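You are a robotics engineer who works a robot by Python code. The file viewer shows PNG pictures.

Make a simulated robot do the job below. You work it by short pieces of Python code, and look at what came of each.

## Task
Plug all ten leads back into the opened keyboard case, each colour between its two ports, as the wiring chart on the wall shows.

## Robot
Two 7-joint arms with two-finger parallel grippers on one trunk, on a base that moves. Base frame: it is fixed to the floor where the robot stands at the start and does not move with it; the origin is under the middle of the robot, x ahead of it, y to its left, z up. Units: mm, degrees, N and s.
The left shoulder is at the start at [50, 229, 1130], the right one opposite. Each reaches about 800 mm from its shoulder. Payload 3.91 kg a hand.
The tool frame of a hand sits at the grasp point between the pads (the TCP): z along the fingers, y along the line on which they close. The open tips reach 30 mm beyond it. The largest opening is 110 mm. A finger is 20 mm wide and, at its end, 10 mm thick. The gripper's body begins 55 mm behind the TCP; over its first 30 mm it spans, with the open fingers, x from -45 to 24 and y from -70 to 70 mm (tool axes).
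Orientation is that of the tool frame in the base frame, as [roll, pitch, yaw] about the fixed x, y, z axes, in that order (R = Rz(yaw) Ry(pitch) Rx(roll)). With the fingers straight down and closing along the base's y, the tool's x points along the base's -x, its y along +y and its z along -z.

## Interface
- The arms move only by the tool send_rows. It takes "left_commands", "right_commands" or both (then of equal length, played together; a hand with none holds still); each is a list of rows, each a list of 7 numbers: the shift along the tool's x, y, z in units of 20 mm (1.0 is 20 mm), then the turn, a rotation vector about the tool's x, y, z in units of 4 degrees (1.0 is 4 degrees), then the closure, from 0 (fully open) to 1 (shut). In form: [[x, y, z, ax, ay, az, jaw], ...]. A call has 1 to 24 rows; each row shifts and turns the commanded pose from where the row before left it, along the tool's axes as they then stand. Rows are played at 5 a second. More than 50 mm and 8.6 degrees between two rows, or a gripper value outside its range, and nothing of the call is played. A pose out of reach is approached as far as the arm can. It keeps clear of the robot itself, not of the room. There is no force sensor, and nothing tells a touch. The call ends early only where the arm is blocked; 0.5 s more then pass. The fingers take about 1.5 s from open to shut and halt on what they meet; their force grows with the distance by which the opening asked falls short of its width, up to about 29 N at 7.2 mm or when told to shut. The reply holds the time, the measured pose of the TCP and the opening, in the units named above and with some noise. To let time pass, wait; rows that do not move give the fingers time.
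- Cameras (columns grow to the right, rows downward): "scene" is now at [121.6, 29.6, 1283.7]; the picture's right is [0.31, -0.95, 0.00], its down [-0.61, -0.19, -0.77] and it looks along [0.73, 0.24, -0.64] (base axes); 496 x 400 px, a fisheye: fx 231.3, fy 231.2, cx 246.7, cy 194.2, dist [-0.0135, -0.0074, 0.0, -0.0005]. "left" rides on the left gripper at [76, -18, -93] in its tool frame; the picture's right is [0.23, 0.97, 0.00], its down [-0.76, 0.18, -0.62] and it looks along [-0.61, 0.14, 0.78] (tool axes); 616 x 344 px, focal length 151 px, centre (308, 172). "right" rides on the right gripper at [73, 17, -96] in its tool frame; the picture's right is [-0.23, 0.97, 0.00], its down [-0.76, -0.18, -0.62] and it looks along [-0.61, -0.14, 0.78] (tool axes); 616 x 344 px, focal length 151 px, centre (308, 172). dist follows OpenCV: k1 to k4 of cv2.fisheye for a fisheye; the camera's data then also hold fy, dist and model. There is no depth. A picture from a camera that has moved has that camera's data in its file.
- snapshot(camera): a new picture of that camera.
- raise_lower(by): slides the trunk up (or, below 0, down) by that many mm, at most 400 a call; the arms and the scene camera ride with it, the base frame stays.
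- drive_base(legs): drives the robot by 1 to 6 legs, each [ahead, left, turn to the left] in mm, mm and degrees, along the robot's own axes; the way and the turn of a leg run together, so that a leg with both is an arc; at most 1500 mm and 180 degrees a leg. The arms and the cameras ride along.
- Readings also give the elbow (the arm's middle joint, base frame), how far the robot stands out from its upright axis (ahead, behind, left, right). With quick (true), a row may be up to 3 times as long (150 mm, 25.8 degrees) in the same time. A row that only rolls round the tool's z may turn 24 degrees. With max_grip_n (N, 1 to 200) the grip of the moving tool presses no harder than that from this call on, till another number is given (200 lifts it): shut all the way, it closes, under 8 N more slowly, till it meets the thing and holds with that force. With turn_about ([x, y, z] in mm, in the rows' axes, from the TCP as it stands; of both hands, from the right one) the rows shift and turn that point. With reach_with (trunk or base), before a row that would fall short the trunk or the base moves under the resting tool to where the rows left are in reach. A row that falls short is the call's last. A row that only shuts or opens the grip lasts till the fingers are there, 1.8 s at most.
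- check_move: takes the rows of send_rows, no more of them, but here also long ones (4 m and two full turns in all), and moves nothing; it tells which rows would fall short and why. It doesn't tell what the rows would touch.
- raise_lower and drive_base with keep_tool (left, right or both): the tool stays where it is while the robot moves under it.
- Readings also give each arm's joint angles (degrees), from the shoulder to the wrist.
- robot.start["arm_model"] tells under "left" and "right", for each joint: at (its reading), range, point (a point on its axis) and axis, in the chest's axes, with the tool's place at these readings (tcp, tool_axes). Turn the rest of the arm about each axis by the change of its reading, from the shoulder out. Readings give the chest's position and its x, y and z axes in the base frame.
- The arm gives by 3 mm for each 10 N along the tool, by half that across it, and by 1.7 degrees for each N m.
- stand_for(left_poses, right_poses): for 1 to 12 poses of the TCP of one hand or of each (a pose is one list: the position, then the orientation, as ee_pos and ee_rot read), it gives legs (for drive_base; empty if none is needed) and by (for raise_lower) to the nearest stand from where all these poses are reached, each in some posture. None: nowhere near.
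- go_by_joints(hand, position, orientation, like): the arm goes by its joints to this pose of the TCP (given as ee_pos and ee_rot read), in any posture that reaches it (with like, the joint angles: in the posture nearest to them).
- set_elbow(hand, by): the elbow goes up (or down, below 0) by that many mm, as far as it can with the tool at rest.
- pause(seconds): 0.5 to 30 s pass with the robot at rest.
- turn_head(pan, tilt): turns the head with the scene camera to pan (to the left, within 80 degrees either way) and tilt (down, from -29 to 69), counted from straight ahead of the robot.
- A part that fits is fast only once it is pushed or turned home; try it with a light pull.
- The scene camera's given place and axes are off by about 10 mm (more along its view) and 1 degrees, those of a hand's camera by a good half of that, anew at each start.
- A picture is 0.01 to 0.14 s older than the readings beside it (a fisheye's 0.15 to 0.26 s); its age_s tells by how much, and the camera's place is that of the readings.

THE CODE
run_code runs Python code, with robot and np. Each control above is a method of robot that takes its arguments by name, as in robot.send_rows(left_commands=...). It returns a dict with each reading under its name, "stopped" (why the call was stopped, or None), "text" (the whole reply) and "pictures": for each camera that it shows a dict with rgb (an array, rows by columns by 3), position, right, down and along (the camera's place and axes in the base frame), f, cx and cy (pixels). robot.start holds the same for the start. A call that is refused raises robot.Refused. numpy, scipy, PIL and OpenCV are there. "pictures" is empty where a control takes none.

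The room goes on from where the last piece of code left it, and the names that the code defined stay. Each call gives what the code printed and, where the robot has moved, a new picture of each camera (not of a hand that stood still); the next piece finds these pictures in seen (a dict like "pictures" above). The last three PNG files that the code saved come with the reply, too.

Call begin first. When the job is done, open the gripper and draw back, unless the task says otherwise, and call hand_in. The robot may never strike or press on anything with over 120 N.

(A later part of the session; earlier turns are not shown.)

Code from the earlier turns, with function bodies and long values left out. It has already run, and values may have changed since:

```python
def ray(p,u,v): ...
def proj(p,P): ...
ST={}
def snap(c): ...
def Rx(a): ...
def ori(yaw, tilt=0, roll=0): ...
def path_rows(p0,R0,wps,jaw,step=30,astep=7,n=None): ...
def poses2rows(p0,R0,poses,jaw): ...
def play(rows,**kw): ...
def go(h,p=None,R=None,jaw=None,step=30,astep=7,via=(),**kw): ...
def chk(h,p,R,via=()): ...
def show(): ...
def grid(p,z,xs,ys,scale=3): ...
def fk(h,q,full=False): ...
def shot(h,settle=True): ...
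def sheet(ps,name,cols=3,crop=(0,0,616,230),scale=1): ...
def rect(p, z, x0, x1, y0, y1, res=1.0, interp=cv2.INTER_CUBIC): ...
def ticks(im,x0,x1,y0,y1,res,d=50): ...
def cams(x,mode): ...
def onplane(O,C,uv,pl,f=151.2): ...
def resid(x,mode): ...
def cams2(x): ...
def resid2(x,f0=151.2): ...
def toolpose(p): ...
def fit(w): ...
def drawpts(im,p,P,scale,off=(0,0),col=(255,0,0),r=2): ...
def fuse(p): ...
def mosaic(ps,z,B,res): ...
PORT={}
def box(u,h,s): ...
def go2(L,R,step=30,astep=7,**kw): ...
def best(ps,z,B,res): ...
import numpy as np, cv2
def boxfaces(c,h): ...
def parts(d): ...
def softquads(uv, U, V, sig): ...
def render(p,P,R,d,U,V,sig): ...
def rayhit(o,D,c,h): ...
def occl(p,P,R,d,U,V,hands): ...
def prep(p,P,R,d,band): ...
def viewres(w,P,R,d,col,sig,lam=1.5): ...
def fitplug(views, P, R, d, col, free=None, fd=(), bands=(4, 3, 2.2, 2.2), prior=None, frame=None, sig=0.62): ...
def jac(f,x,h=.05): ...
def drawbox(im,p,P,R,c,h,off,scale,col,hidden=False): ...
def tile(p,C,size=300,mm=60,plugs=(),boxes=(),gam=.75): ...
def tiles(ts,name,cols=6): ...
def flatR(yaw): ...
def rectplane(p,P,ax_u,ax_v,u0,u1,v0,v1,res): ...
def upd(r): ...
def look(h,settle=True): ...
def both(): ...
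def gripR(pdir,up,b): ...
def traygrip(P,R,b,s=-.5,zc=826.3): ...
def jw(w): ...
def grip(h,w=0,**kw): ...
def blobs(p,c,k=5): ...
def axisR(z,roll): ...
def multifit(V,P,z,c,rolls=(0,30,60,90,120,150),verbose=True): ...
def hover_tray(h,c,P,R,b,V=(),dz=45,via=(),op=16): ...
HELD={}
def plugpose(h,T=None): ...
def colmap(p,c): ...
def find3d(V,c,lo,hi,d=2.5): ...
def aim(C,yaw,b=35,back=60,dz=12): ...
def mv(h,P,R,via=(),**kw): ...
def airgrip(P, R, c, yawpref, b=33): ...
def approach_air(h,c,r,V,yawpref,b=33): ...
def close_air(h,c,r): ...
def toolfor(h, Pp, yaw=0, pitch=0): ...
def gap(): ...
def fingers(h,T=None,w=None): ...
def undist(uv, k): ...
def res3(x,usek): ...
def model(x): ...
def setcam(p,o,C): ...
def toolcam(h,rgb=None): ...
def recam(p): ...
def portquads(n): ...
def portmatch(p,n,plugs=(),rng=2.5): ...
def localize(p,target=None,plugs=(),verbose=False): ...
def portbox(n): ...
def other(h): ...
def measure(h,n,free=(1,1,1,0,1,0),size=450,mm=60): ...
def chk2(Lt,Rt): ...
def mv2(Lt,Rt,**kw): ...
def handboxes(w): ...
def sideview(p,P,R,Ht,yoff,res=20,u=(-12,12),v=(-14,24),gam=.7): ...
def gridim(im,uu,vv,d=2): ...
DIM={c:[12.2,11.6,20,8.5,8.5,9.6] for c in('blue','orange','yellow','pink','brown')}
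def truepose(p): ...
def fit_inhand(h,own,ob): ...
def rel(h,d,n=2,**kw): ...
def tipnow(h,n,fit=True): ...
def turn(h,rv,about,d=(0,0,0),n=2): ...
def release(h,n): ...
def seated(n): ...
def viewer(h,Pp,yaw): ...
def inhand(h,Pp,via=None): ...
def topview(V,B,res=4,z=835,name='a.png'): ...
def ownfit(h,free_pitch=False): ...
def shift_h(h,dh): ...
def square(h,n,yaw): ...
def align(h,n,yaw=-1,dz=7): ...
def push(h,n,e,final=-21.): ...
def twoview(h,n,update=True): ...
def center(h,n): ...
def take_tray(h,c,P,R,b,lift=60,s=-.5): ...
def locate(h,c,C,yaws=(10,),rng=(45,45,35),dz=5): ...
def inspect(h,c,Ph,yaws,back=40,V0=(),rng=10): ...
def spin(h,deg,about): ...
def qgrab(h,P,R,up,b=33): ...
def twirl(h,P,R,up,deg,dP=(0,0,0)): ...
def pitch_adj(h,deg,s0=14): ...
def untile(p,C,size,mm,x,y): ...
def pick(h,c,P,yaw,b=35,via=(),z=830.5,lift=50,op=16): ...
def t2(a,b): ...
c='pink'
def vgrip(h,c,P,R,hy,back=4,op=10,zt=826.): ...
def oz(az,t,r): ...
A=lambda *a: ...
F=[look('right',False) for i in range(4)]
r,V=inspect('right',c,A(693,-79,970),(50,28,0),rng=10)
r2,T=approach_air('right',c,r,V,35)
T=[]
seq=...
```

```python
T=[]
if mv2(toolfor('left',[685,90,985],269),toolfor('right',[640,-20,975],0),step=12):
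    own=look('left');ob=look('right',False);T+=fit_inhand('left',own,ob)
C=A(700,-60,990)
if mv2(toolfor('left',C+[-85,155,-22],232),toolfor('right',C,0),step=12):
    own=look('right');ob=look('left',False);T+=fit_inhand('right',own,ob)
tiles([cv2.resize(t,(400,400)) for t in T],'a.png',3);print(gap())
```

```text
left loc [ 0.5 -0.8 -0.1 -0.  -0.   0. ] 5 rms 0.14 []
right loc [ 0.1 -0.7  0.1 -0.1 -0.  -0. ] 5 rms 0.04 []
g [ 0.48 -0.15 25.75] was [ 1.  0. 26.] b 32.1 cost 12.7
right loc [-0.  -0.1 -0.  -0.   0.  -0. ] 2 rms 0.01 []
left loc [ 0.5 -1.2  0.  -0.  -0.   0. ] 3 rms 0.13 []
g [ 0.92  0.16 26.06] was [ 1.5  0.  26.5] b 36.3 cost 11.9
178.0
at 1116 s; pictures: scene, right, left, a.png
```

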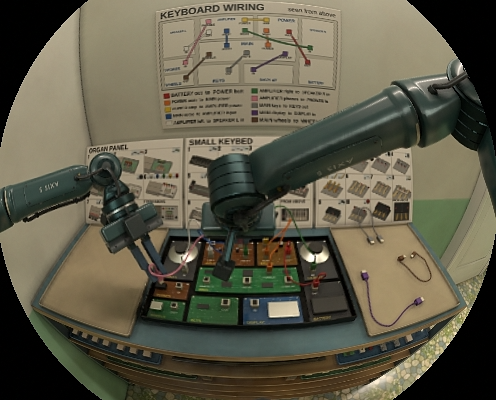

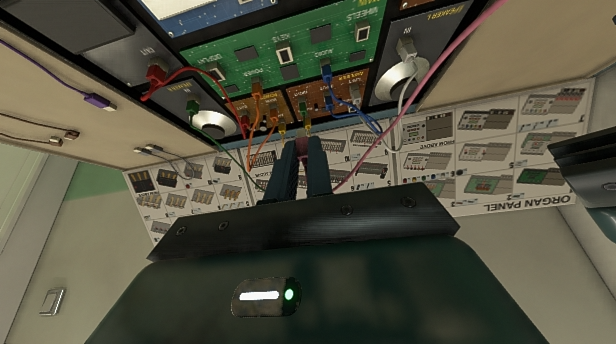

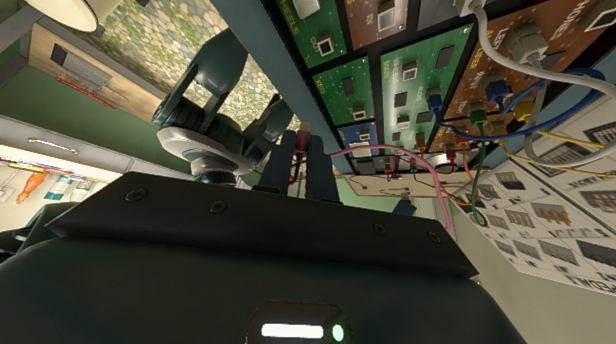

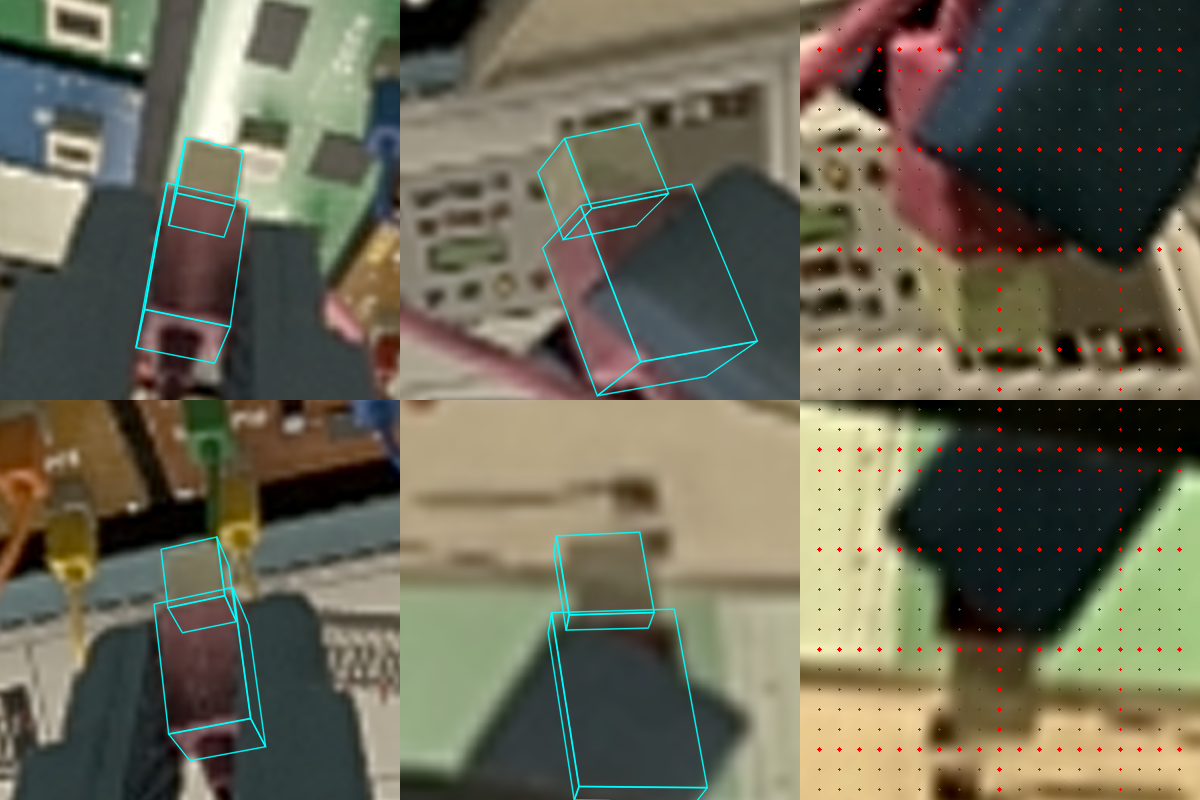

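```python
pitch_adj('right',-1.5);shift_h('right',-.3)
n='amp_phones'
print(chk('left',*toolfor('left',PORT[n]+[0,0,0],269),via=[toolfor('left',[700,170,1030],269),toolfor('left',[835,170,1020],269)])['text'])
T=[]
seq=[(toolfor('left',[700,170,1020],269),toolfor('right',[675,-40,1030],0)),
     (toolfor('left',[835,170,1010],269),toolfor('right',[680,0,1050],0)),
     (toolfor('left',[843,100,960],269),toolfor('right',[680,-10,1045],0))]
for L_,R_ in seq:
    if not mv2(L_,R_,step=14,astep=5): break
    s=snap('scene');T.append(tile(s,A(750,50,980),450,400))
a=look('left');b=look('right',False)
tiles(T+[tile(a,PORT[n]+[0,0,40],450,220,boxes=portbox(n)),tile(b,A(790,50,950),450,300)],'a.png',3);show()
```

```text
every row is in reach
left [843.8 112.  983.8] z [-0.01 -0.53 -0.85] x [ 0.01  0.85 -0.53] w 11.4 q [  95.9   26.7 -102.9   42.4  -47.1   80.1  100.4] elb [ 549.  271. 1157.]
right [ 665.    -9.2 1067.1] z [ 0.57 -0.   -0.82] x [-0.82  0.   -0.57] w 11.4 q [ 132.4   -1.3 -113.5   98.7  -85.5   65.8  -82.4] elb [ 500. -285. 1333.]
chest [ 215.8  -79.4 1129.7] t 1122.8
at 1123 s; pictures: scene, right, left, a.png
```

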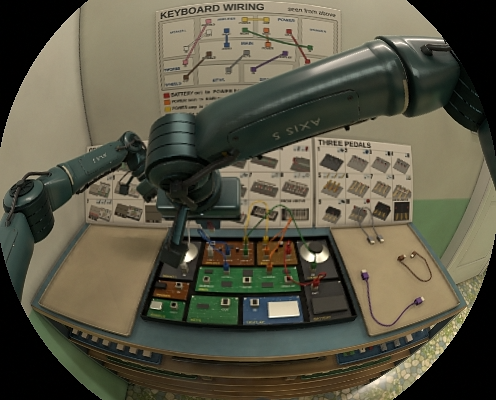

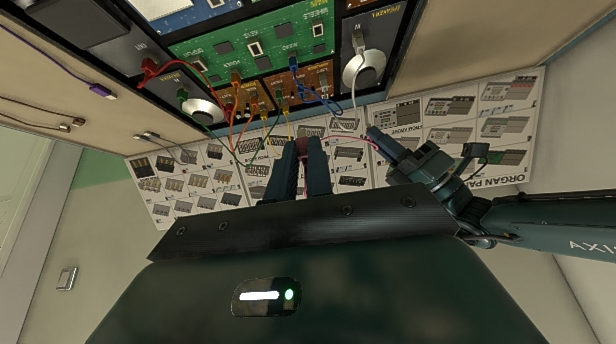

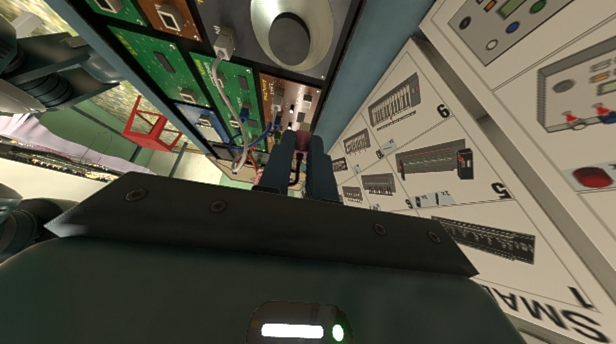

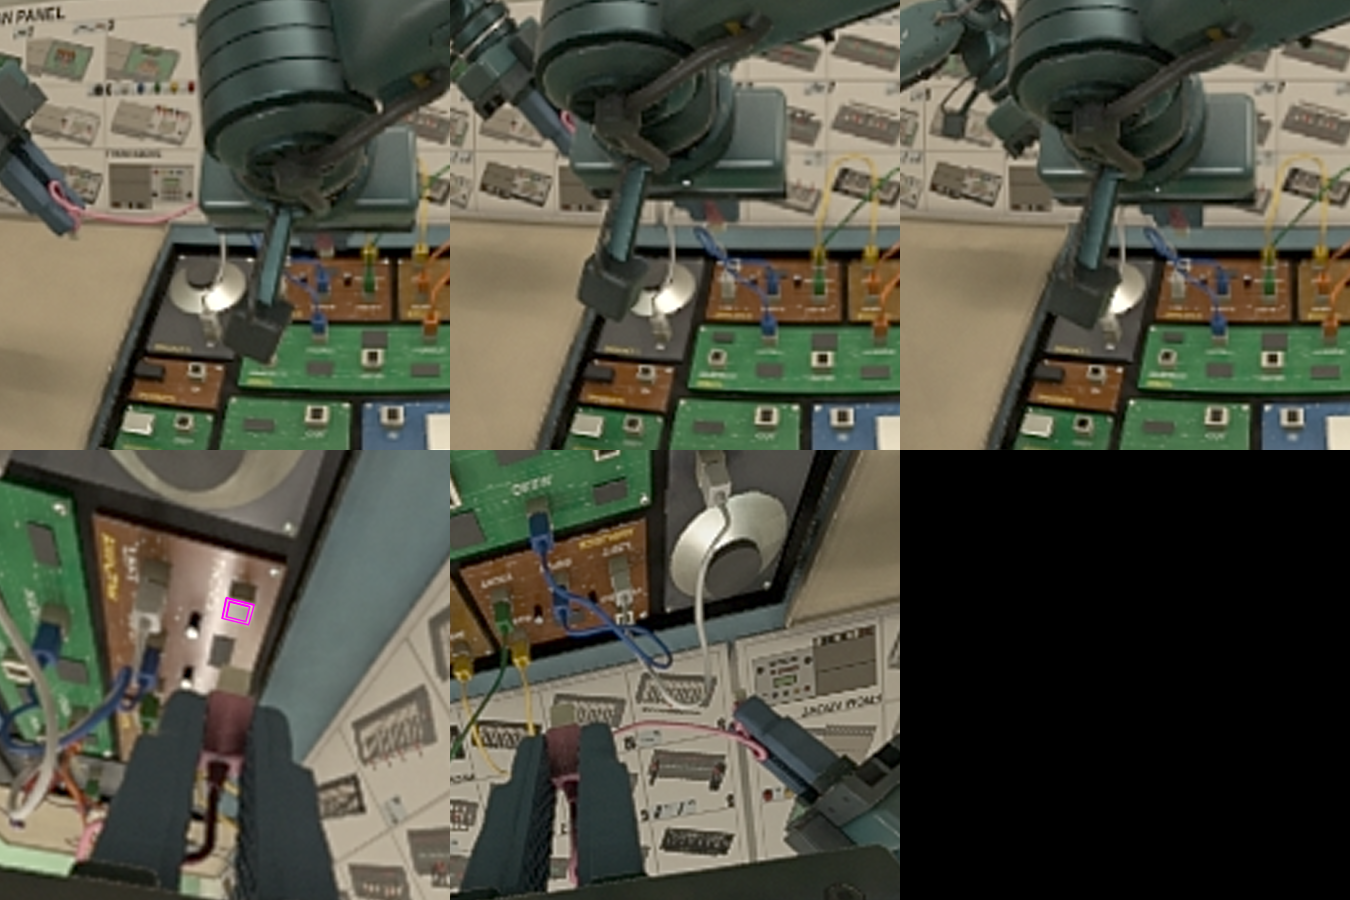

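```python
mv2(toolfor('left',PORT[n]+[0,10,65],269),toolfor('right',[690,-15,1010],0),step=10)
a=look('left');b=look('right',False)
e,t=align('left',n,yaw=269);b2=look('right',False);a2=look('left',False)
tiles([tile(a,PORT[n]+[0,0,30],400,160,boxes=portbox(n)),tile(b,A(810,40,920),400,250),t,tile(b2,A(810,40,920),400,250)],'a.png',2)
```

```text
left loc [-0.  -0.3  0.4 -0.   0.  -0. ] 2 rms 0.09 []
tip-port [-0.14 -0.26  8.81] axis [ 0.003 -0.006 -1.   ] slip [-0.   0.1 -0.1]
at 1128 s; pictures: scene, right, left, a.png
```

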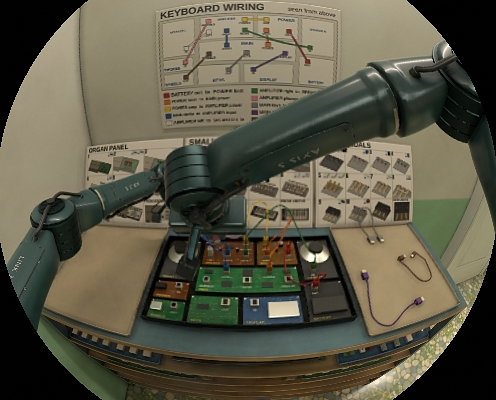

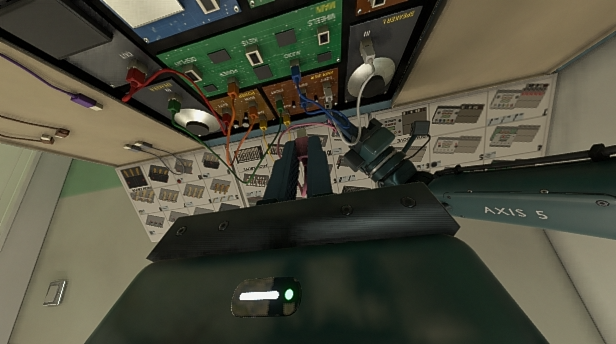

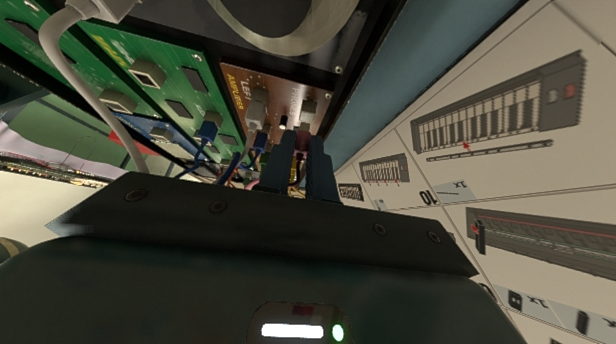

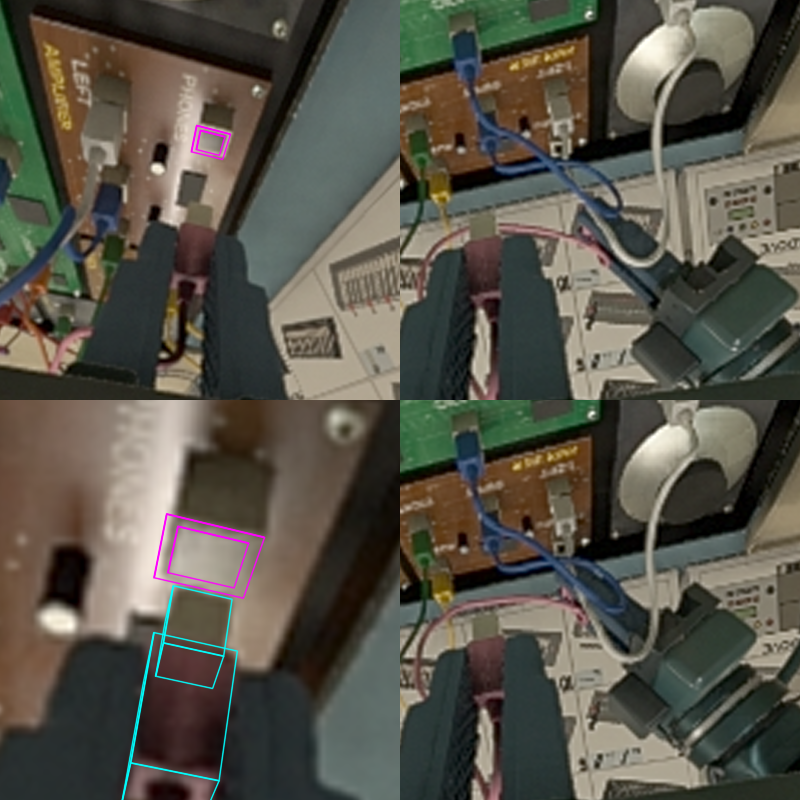

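```python
ok,T=push('left',n,e);print(ok);b=look('right',False)
tiles(T+[tile(b,A(810,40,900),400,200)],'a.png',3)
```

```text
left loc [ 0.1 -0.4  0.6 -0.   0.  -0. ] 2 rms 0.2 []
tip-port [-0.37 -0.33  0.71] axis [ 0.002 -0.006 -1.   ] 
left loc [ 0.1 -0.2  0.3 -0.   0.  -0. ] 2 rms 0.21 []
tip-port [ 0.35  0.13 -2.55] axis [ 0.003 -0.009 -1.   ] slip [-0.1  0.1 -0.1]
cmd -12 left loc [-0.4  0.2  0.6 -0.   0.  -0.1] 2 rms 0.24 []
tip-port [ 0.18 -0.11 -5.78] axis [ 0.004 -0.014 -1.   ] slip [-0.3  0.2 -0.3]
cmd -17 left loc [-0.4  0.1  1.  -0.   0.1 -0.1] 2 rms 0.22 []
tip-port [ 0.33 -0.07 -9.81] axis [ 0.004 -0.014 -1.   ] slip [-0.6  0.2 -0.4]
cmd -21.0 left loc [ 0.  -0.3  0.9 -0.   0.  -0. ] 2 rms 0.29 []
tip-port [ -0.05  -0.31 -10.22] axis [ 0.005 -0.02  -1.   ] slip [-0.6  0.2 -0.3]
left loc [-0.1 -0.1  0.8 -0.   0.  -0.1] 2 rms 0.28 []
tip-port [ 0.47  0.23 -9.85] axis [ 0.002 -0.009 -1.   ] 
True
at 1136 s; pictures: scene, left, a.png
```

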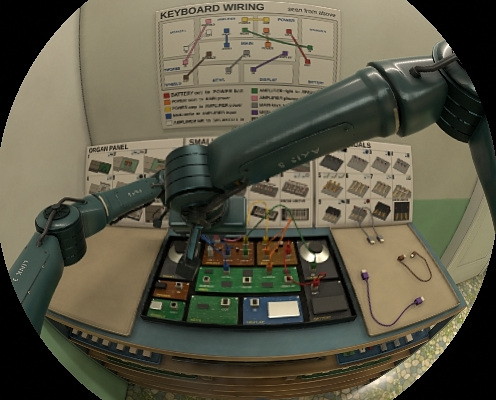

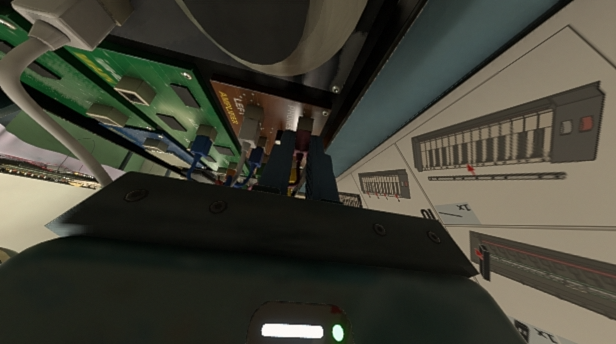

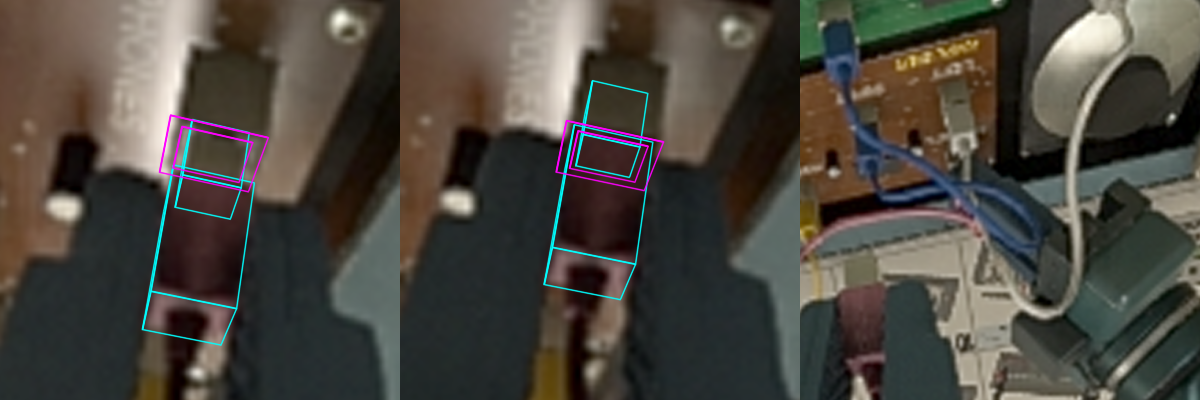

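```python
release('left',n);a=look('left');b=look('right',False)
Pt,Rt=ST['left'];go('left',Pt+A(0,50,30),Rt,step=10);a2=look('left');b2=look('right',False)
tiles([tile(a,PORT[n]+[0,0,30],450,160,plugs=[seated(n)]),tile(b,A(810,40,920),450,250),tile(a2,PORT[n]+[0,0,30],450,200,plugs=[seated(n)]),tile(b2,A(810,40,920),450,250)],'a.png',2)
```

```text
left width 25.4
at 1141 s; pictures: scene, left, a.png
```

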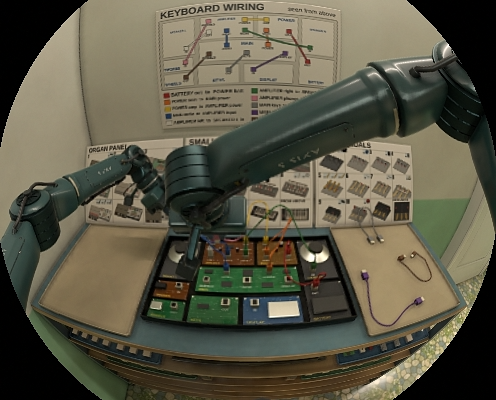

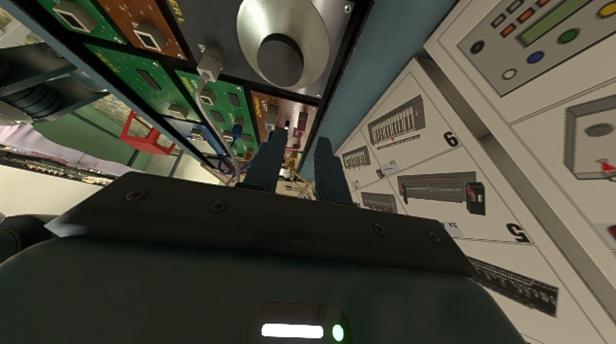

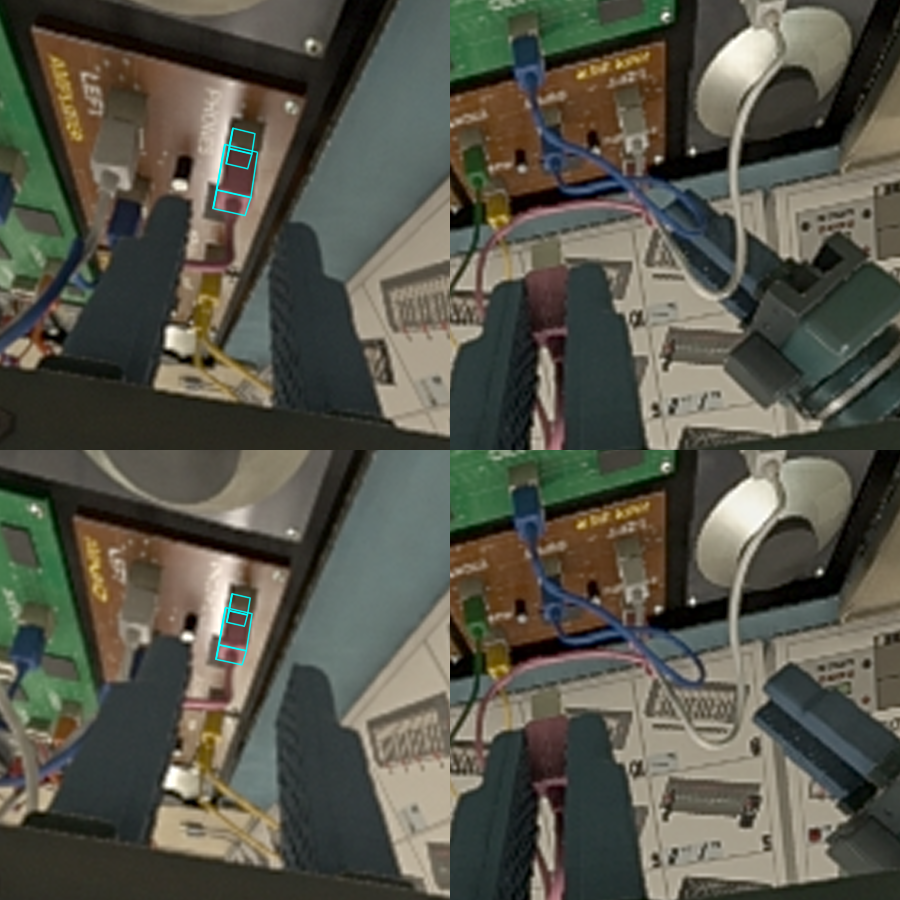

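```python
Pt,Rt=ST['left']
mv('left',A(730,300,1040),oz(-80,40,-370),via=[(Pt+A(-10,90,40),Rt)],jaw=jw(90))
T=[]
for P in [(745,-10,1095),(745,70,1095),(720,130,1060)]:
    if not mv('right',*toolfor('right',P,5),step=10): break
    a=look('left');s=snap('scene');T.append((tile(a,A(780,40,980),450,350),tile(s,A(780,40,980),450,400)))
tiles([t[0] for t in T]+[t[1] for t in T],'a.png',3);show()
```

```text
left err [ 1.  -1.9 -0.9] 0.4
right err [ 0.2  1.9 -1.2] 0.3
left [ 731.5  298.2 1038.7] z [ 0.11 -0.63 -0.77] x [-0.31  0.71 -0.63] w 90.1 q [ 106.7   64.8 -104.6   69.9  -44.7   83.4  113.3] elb [ 410.  424. 1167.]
right [ 705.7  128.7 1083.3] z [ 0.57  0.05 -0.82] x [-0.82 -0.07 -0.57] w 11.4 q [ 112.5  -22.   -95.4   58.7  -98.9   80.4 -102.3] elb [ 528. -176. 1234.]
chest [ 216.7  -79.2 1128.9] t 1152.2
at 1152 s; pictures: scene, right, left, a.png
```

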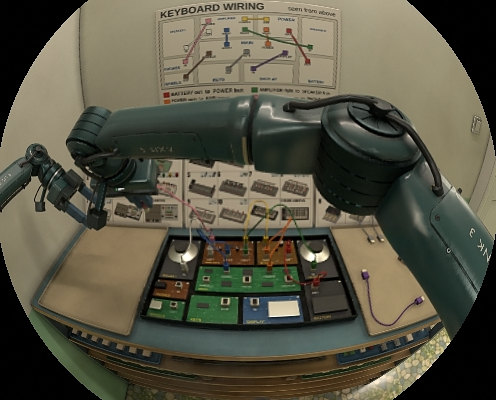

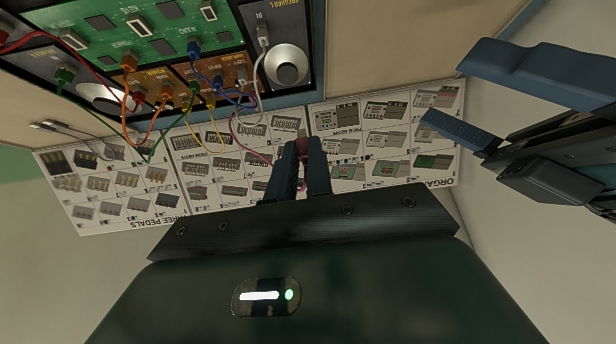

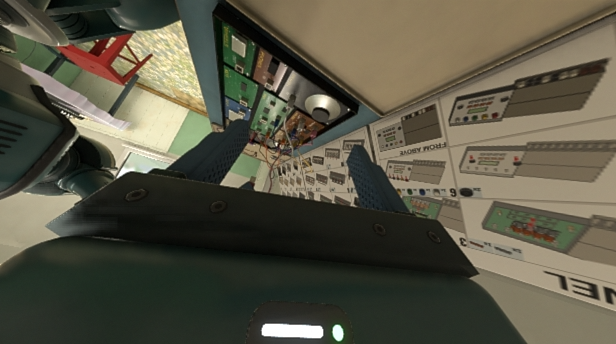

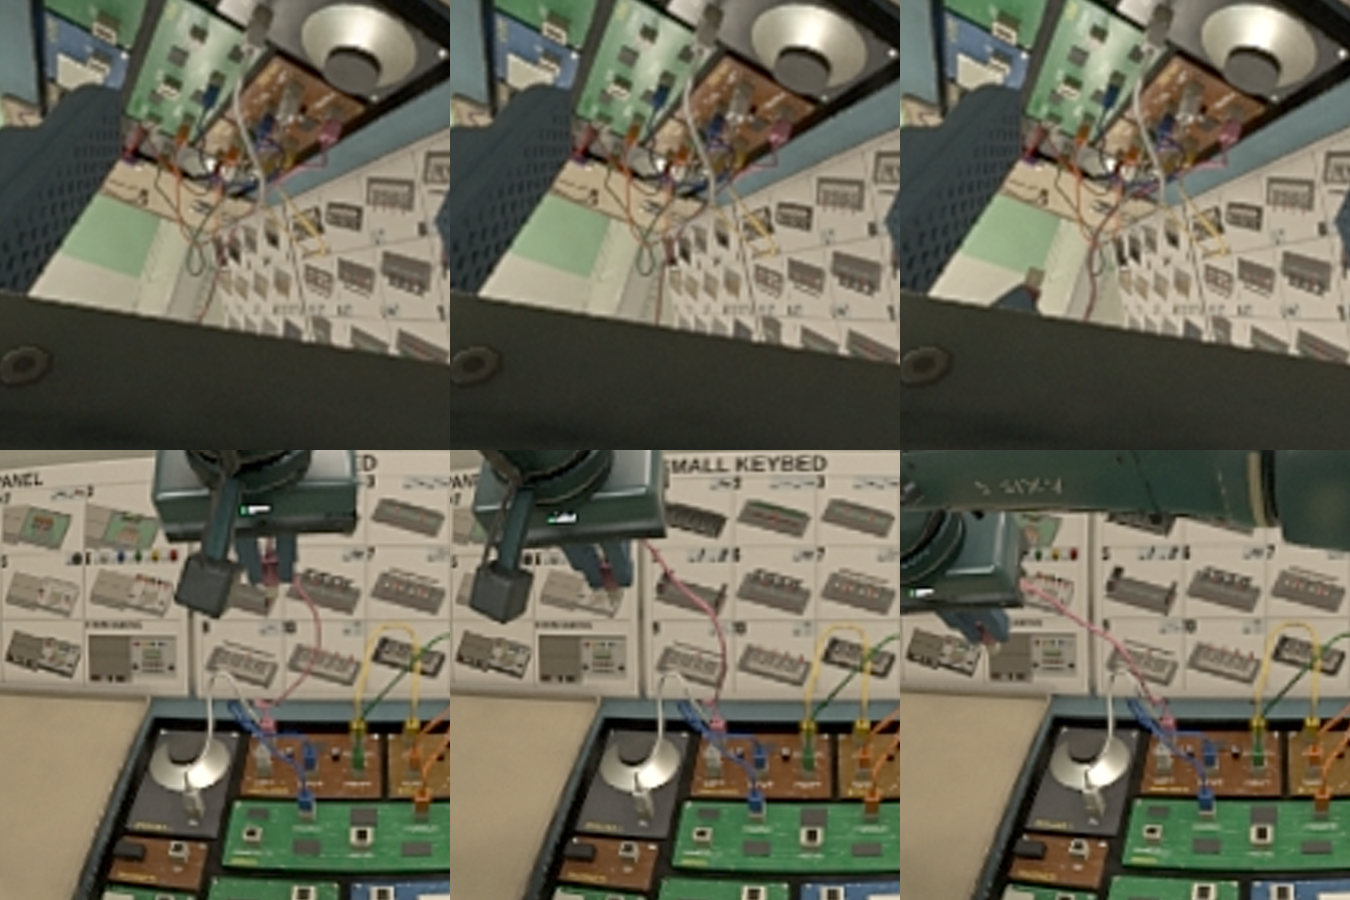

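```python
mv('left',A(700,350,1000),oz(-75,45,-375))
n='phones'
mv('right',*toolfor('right',PORT[n]+[-5,5,70],-1),via=[toolfor('right',[685,120,990],0)],step=12)
a=look('right');b=look('left',False)
e,t=align('right',n,yaw=-1);b2=look('left',False)
tiles([tile(a,PORT[n]+[0,0,40],400,200,boxes=portbox(n)),tile(b,A(760,60,930),400,300),t,tile(b2,A(760,60,930),400,300)],'a.png',2)
```

```text
left err [-1.9  2.   0.4] 0.6
right err [-1.2 -2.1 -0.7] 0.2
right loc [-0.2 -1.2 -0.5 -0.   0.   0. ] 6 rms 0.11 [(array([0.02, 0.  ]), np.float64(0.71))]
tip-port [-0.13 -0.54  7.42] axis [ 0.    -0.008 -1.   ] slip [ 0.2 -0.4  0.5]
at 1159 s; pictures: scene, right, left, a.png
```

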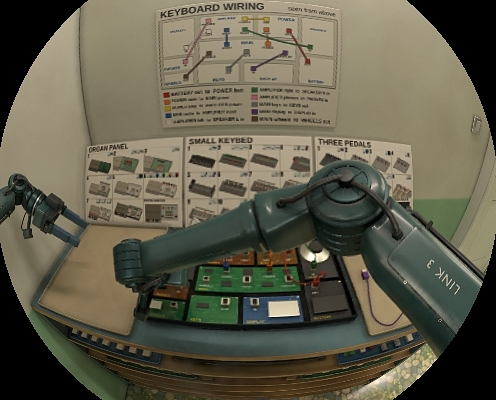

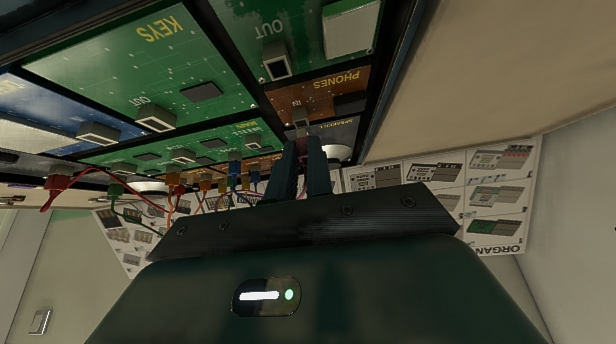

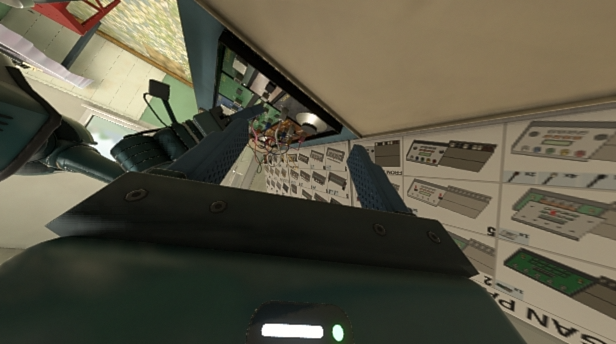

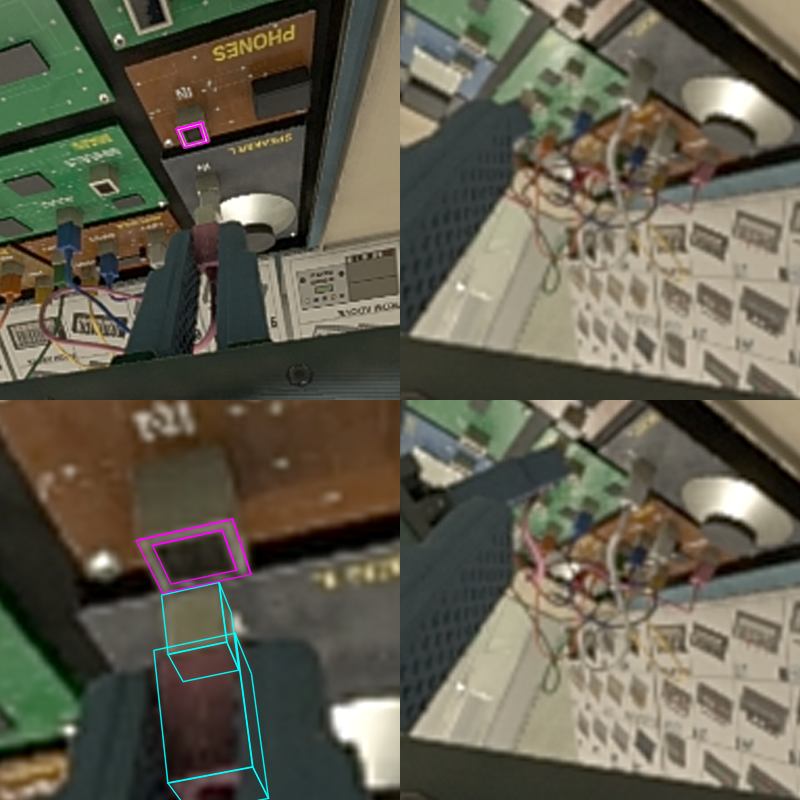

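```python
ok,T=push('right',n,e);print(ok)
tiles(T,'a.png',3)
```

```text
right loc [-0.7 -1.1  0.1 -0.   0.  -0. ] 4 rms 0.11 []
tip-port [-0.26  0.09  0.39] axis [ 0.    -0.007 -1.   ] 
right loc [ 0.  -1.6 -0.  -0.   0.   0. ] 5 rms 0.08 []
tip-port [-0.04 -0.41 -3.68] axis [-0.003 -0.008 -1.   ] slip [ 0.2 -0.8  0.4]
cmd -12 right loc [ 0.6 -1.4 -0.  -0.  -0.   0.1] 5 rms 0.1 []
tip-port [-0.17 -0.24 -5.94] axis [ 0.004 -0.008 -1.   ] slip [ 0.2 -1.   0.6]
cmd -17 right loc [ 0.6 -1.3  0.1 -0.  -0.   0. ] 5 rms 0.1 []
tip-port [-1.000e-02 -2.800e-01 -1.049e+01] axis [ 0.007 -0.008 -1.   ] slip [-0.1  0.1 -0.1]
cmd -21.0 right loc [ 0.2 -1.4  0.4 -0.  -0.   0. ] 4 rms 0.09 []
tip-port [  0.07  -0.28 -11.03] axis [ 0.011 -0.008 -1.   ] slip [0.1 0.2 0.1]
right loc [ 0.5 -1.   0.  -0.  -0.   0.1] 5 rms 0.1 []
tip-port [ -0.15  -0.2  -10.87] axis [-0.006 -0.008 -1.   ] 
True
at 1168 s; pictures: scene, right, a.png
```

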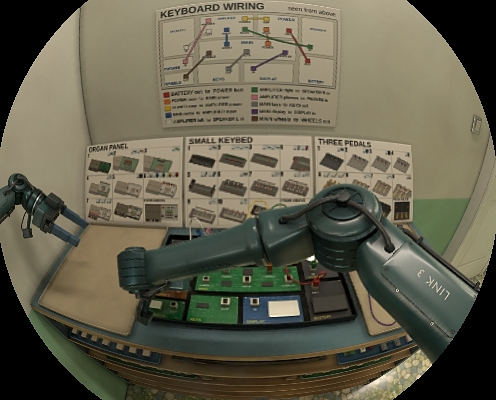

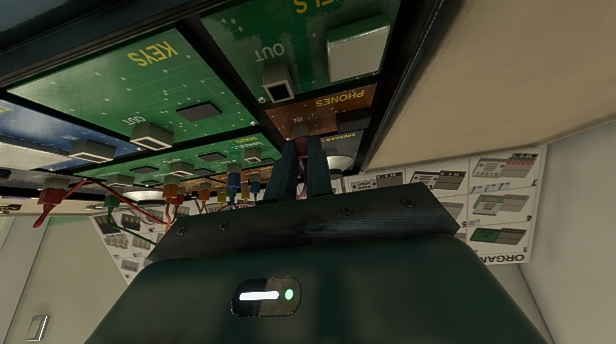

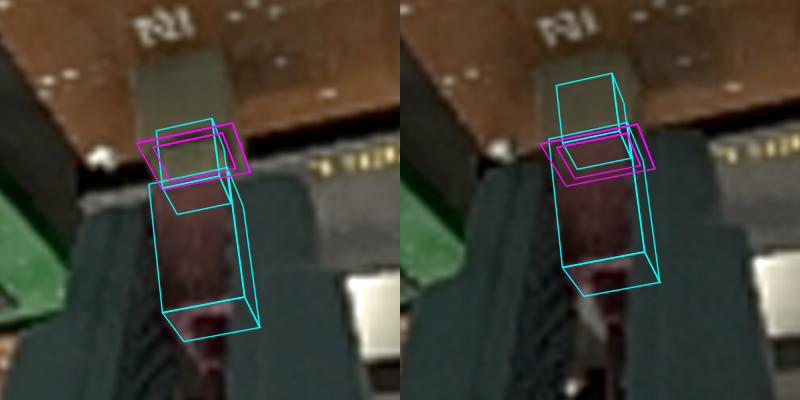

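```python
release('right',n)
Pt,Rt=ST['right'];go('right',Pt-Rt[:,2]*60,Rt,step=12,jaw=jw(95));V=[look('right')]
for P,R in [(A(640,10,965),ori(10,42)),(A(640,-70,965),ori(35,42))]:
    if mv('right',P,R): V.append(look('right'))
C=A(730,30,900)
tiles([tile(v,C,600,240,boxes=portbox('main_wheels')) for v in V],'a.png',3)
```

```text
right width 25.6
at 1176 s; pictures: scene, right, a.png
```

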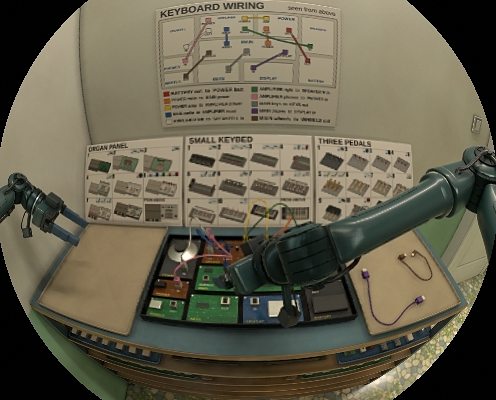

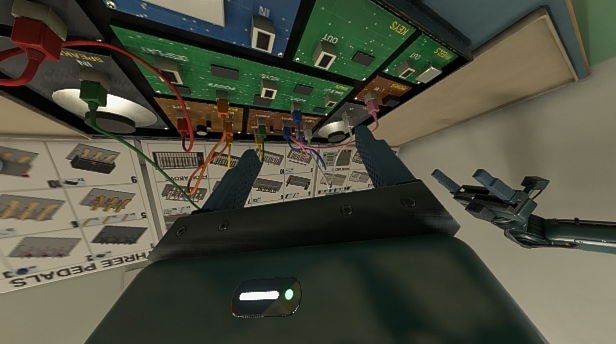

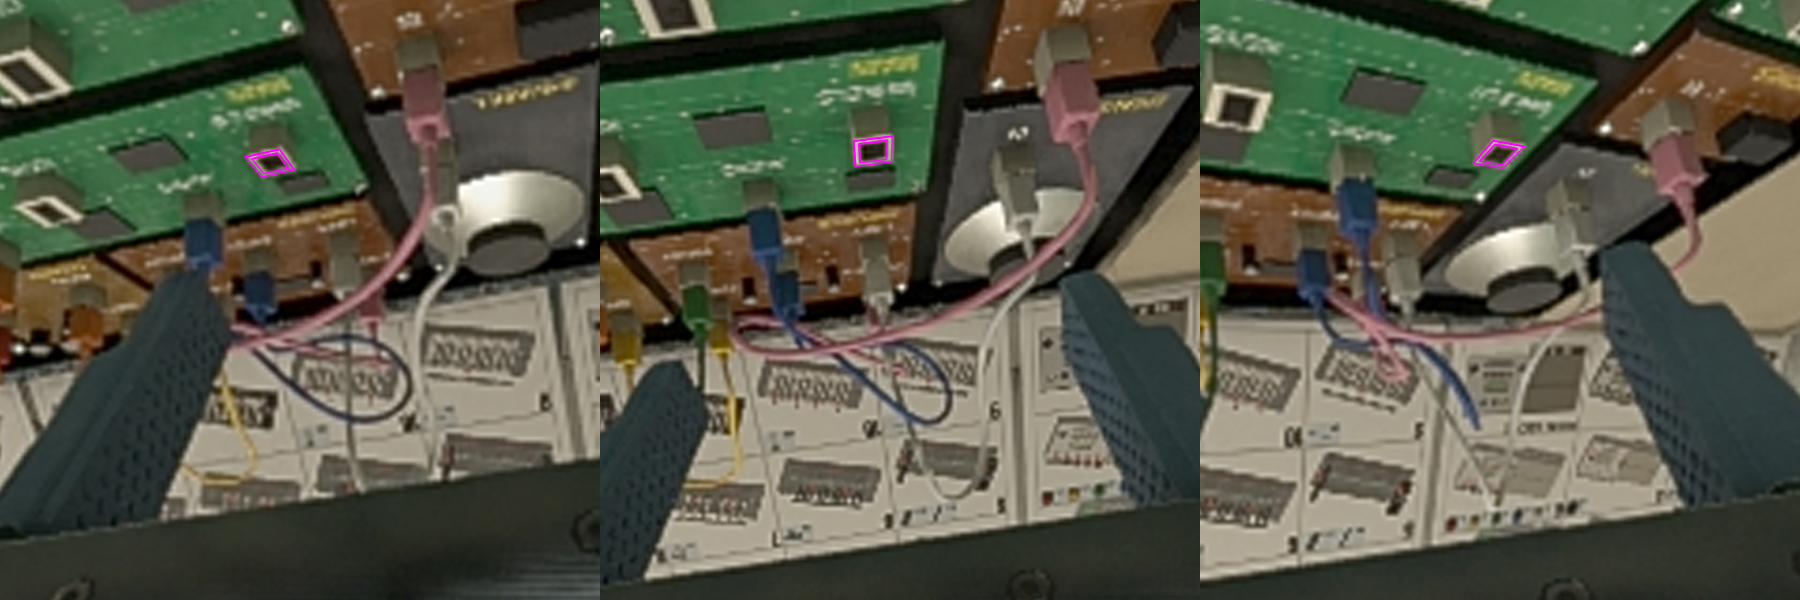

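```python
def trace(V,C,size,mm,lines,ref=0,dr=(60,400)):
    L=[np.array([untile(v,C,size,mm,x,y)[1:] for x,y in l],float) for v,l in zip(V,lines)]
    def dist(q,l):
        a=l[:-1];d=l[1:]-a;t=np.clip(((q[:,None]-a)*d).sum(2)/(d*d).sum(1),0,1);return np.linalg.norm(q[:,None]-a-t[...,None]*d,axis=2).min(1)
    out=[]
    for u,v in L[ref]:
        P=np.array(V[ref]['position'])+np.outer(np.arange(*dr,1.),ray(V[ref],u,v));e=sum(dist(proj(w,P),l)**2 for i,(w,l) in enumerate(zip(V,L)) if i!=ref)
        k=e.argmin();out.append(P[k]);print(P[k].round(),round(float(np.sqrt(e[k])),1))
    return out
_=trace(V,C,600,240,[[(430,150),(428,200),(405,250),(360,295),(300,328),(230,347),(190,345)],[(485,150),(488,200),(445,255),(380,300),(300,335),(220,352),(160,354),(133,335)],[(485,200),(497,245),(460,285),(400,312),(320,330),(240,337),(180,328),(130,295)]],ref=1)
```

```text
[687.  94. 875.] 0.3
[686.  91. 894.] 0.3
[697.  77. 905.] 0.6
[710.  56. 912.] 0.2
[717.  26. 919.] 1.5
[730.  -5. 916.] 2.0
[736. -29. 911.] 5.0
[747. -41. 897.] 7.0
at 1176 s; pictures: none, as the robot has not moved
```

```python
c='brown'
mv('right',A(640,-330,1020),ori(-20,20),via=[(A(620,-120,1010),ori(20,35))],jaw=jw(30))
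for P,yw,via in [((748,-547),-80,[(A(680,-480,1000),ori(-110,0)),(A(720,-510,960),ori(-200,-20))]),((754,-608),117,[(A(700,-560,980),ori(-60,0))])]:
    G=traygrip(A(*P,829.6),flatR(yw),35)
    print(chk('right',G[0],G[1],via=via+[(G[0]+[0,0,45],G[1])])['text'][:400])
print(mv('left',A(650,220,1030),oz(-10,33,0),via=[(A(690,300,1040),oz(-60,40,-270)),(A(680,280,1040),oz(-45,38,-180)),(A(660,250,1040),oz(-25,35,-90))],jaw=jw(60)));show()
```

```text
right err [-0.1 -2.2  1.9] 0.2
every row is in reach
right hand would fall short: row 2, 3 (row 2: the arm is stretched; short by 68.0 mm and 30.0 degrees; no clear posture reaches the last pose from here; it does with the base 141.0 mm ahead and -141.0 to the left; with reach_with the robot looks for a place from which the rows are in reach)
True
left [ 650.5  219.5 1030. ] z [ 0.54 -0.09 -0.84] x [-0.83  0.14 -0.55] w 60.0 q [  97.7   79.2  -85.4  128.3 -103.    73.4 -138.4] elb [ 342.  450. 1143.]
right [ 641.  -330.7 1021.5] z [ 0.32 -0.12 -0.94] x [-0.88  0.32 -0.34] w 30.3 q [ 123.1   58.4 -113.5  124.1  -93.1   82.5  -96.5] elb [ 419. -563. 1222.]
chest [ 215.5  -79.5 1129.8] t 1189.4
at 1189 s; pictures: scene, right, left
```

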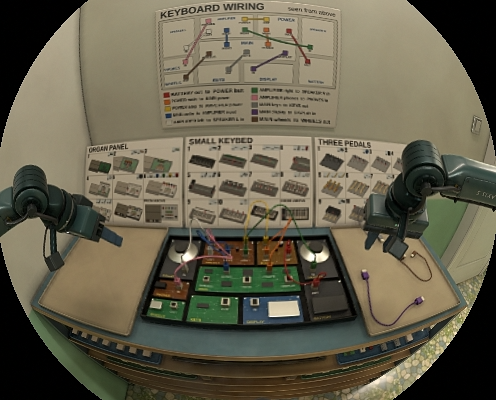

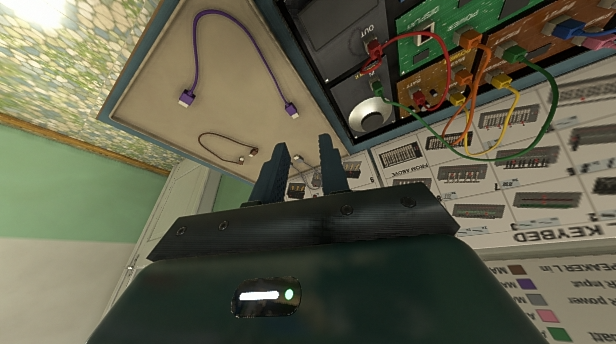

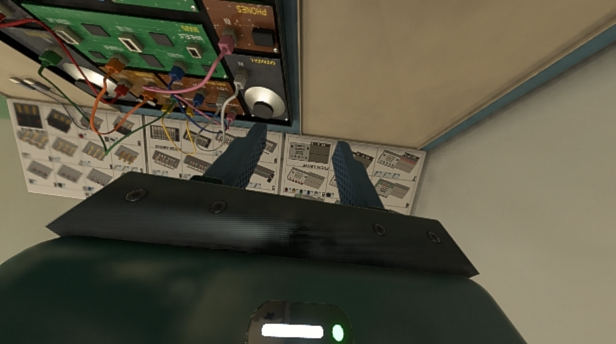

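```python
H=hover_tray('right',c,A(748,-547,829.6),flatR(-80),35,via=[(A(680,-480,1000),ori(-110,0)),(A(720,-510,960),ori(-200,-20))],op=14)
s=snap('scene');show()
tiles([tile(H[2],H[0],500,100,plugs=[(H[0],H[1],DIM[c])]),tile(s,A(720,-380,920),500,400)],'a.png',2)
```

```text
plug [ 747.8 -549.1  829.6] [ 0.19 -0.98  0.  ] 8.1 [  97.8   45.3 -124.8   86.  -128.5   93.3  128. ] [ 495. -514. 1145.]
left [ 650.7  219.4 1029.3] z [ 0.54 -0.09 -0.84] x [-0.83  0.14 -0.55] w 60.0 q [ 100.2   79.1  -87.4  128.1 -102.2   73.5 -138.4] elb [ 344.  449. 1140.]
right [ 745.1 -528.   896.2] z [ 0.14 -0.81 -0.57] x [ 0.1  -0.56  0.82] w 26.1 q [  97.8   45.3 -124.8   86.  -128.5   93.3  128. ] elb [ 495. -514. 1145.]
chest [ 216.4  -79.9 1125.2] t 1198.2
at 1198 s; pictures: scene, right, a.png
```

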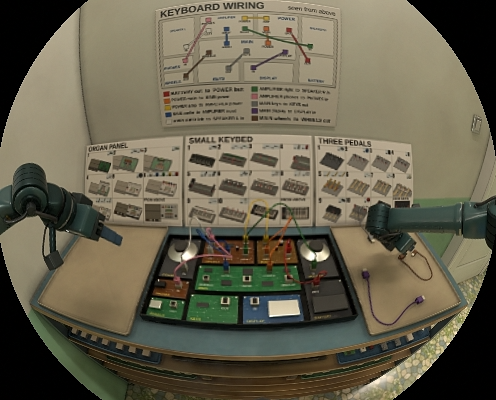

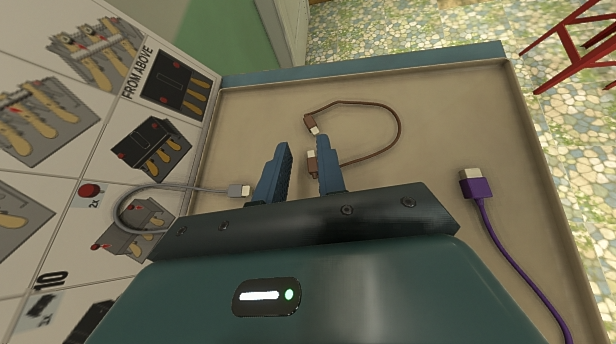

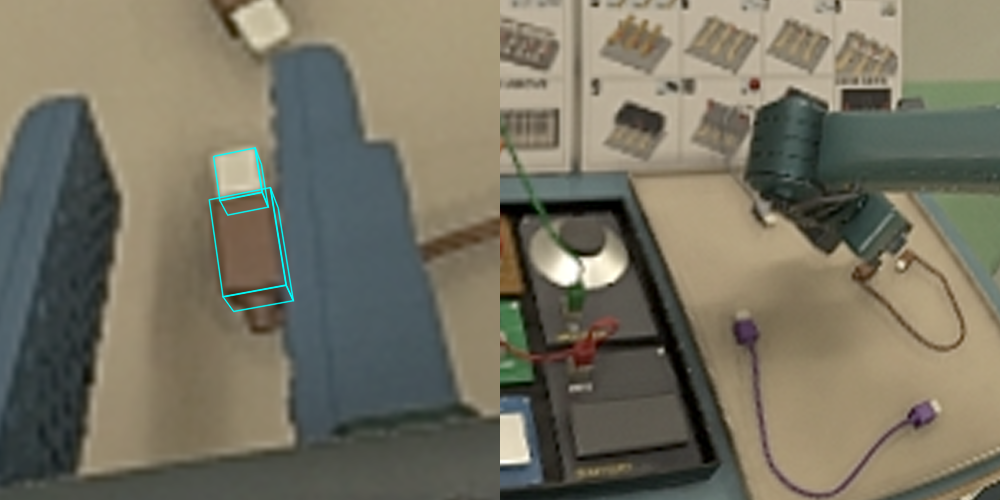

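```python
T=take_tray('right',c,H[0],H[1],35,lift=50);T.append(ownfit('right'))
tiles(T,'a.png',3)
```

```text
at [-0.6  0.8  1.1]
right width 11.6
[-7.2  0.  29.9]
ownfit [-7.21  0.   29.81] [-7.15  0.   29.85] 9.0
at 1203 s; pictures: scene, right, a.png
```

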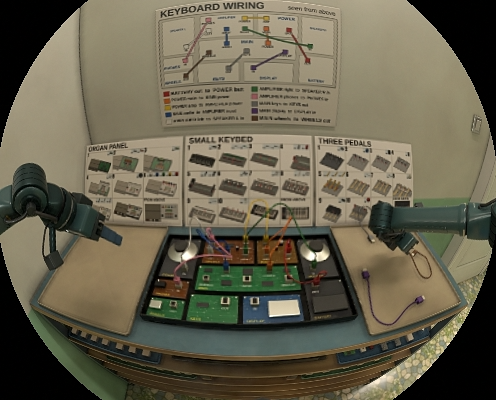

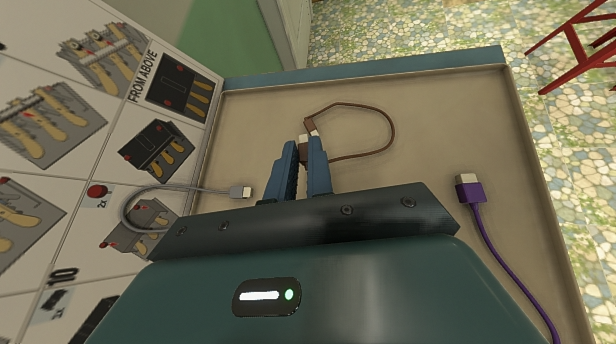

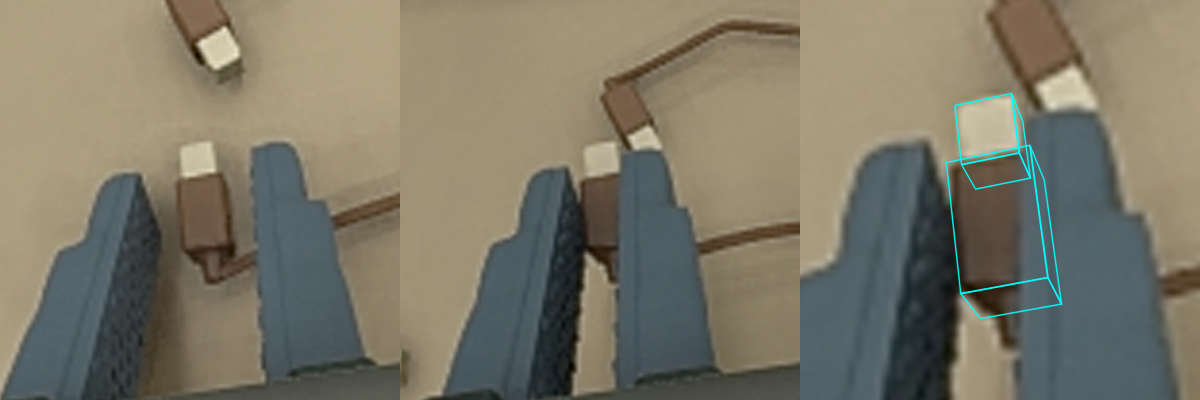

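```python
via=[(A(735,-545,1000),oz(-60,48,180)),(A(715,-550,1120),oz(-10,48,180)),(A(680,-500,1220),oz(35,52,180))]
ok=mv('right',A(650,-400,1275),oz(60,52,180),via=via,step=12,astep=4);s1=snap('scene')
if ok: mv('right',A(665,30,1275),oz(85,45,180),via=[(A(640,-200,1280),oz(80,48,180))],step=14,astep=4)
robot.pause(seconds=3);s=snap('scene');show()
tiles([tile(s1,A(650,-400,1080),500,500),tile(s,A(660,0,1080),500,500)],'a.png',2)
```

```text
right err [ 2.2 -0.2 -0.6] 0.3
left [ 650.8  219.3 1029.4] z [ 0.54 -0.09 -0.84] x [-0.83  0.14 -0.55] w 60.0 q [ 101.3   79.3  -89.9  128.4 -103.1   72.3 -138. ] elb [ 343.  450. 1147.]
right [ 667.2   29.8 1274.4] z [ 0.06  0.7  -0.71] x [0.07 0.7  0.71] w 11.6 q [129.5  11.4 -96.5  70.8 -35.3  62.6 -25.2] elb [ 505. -350. 1329.]
chest [ 216.6  -80.  1131.4] t 1221.5
at 1225 s; pictures: scene, right, a.png
```

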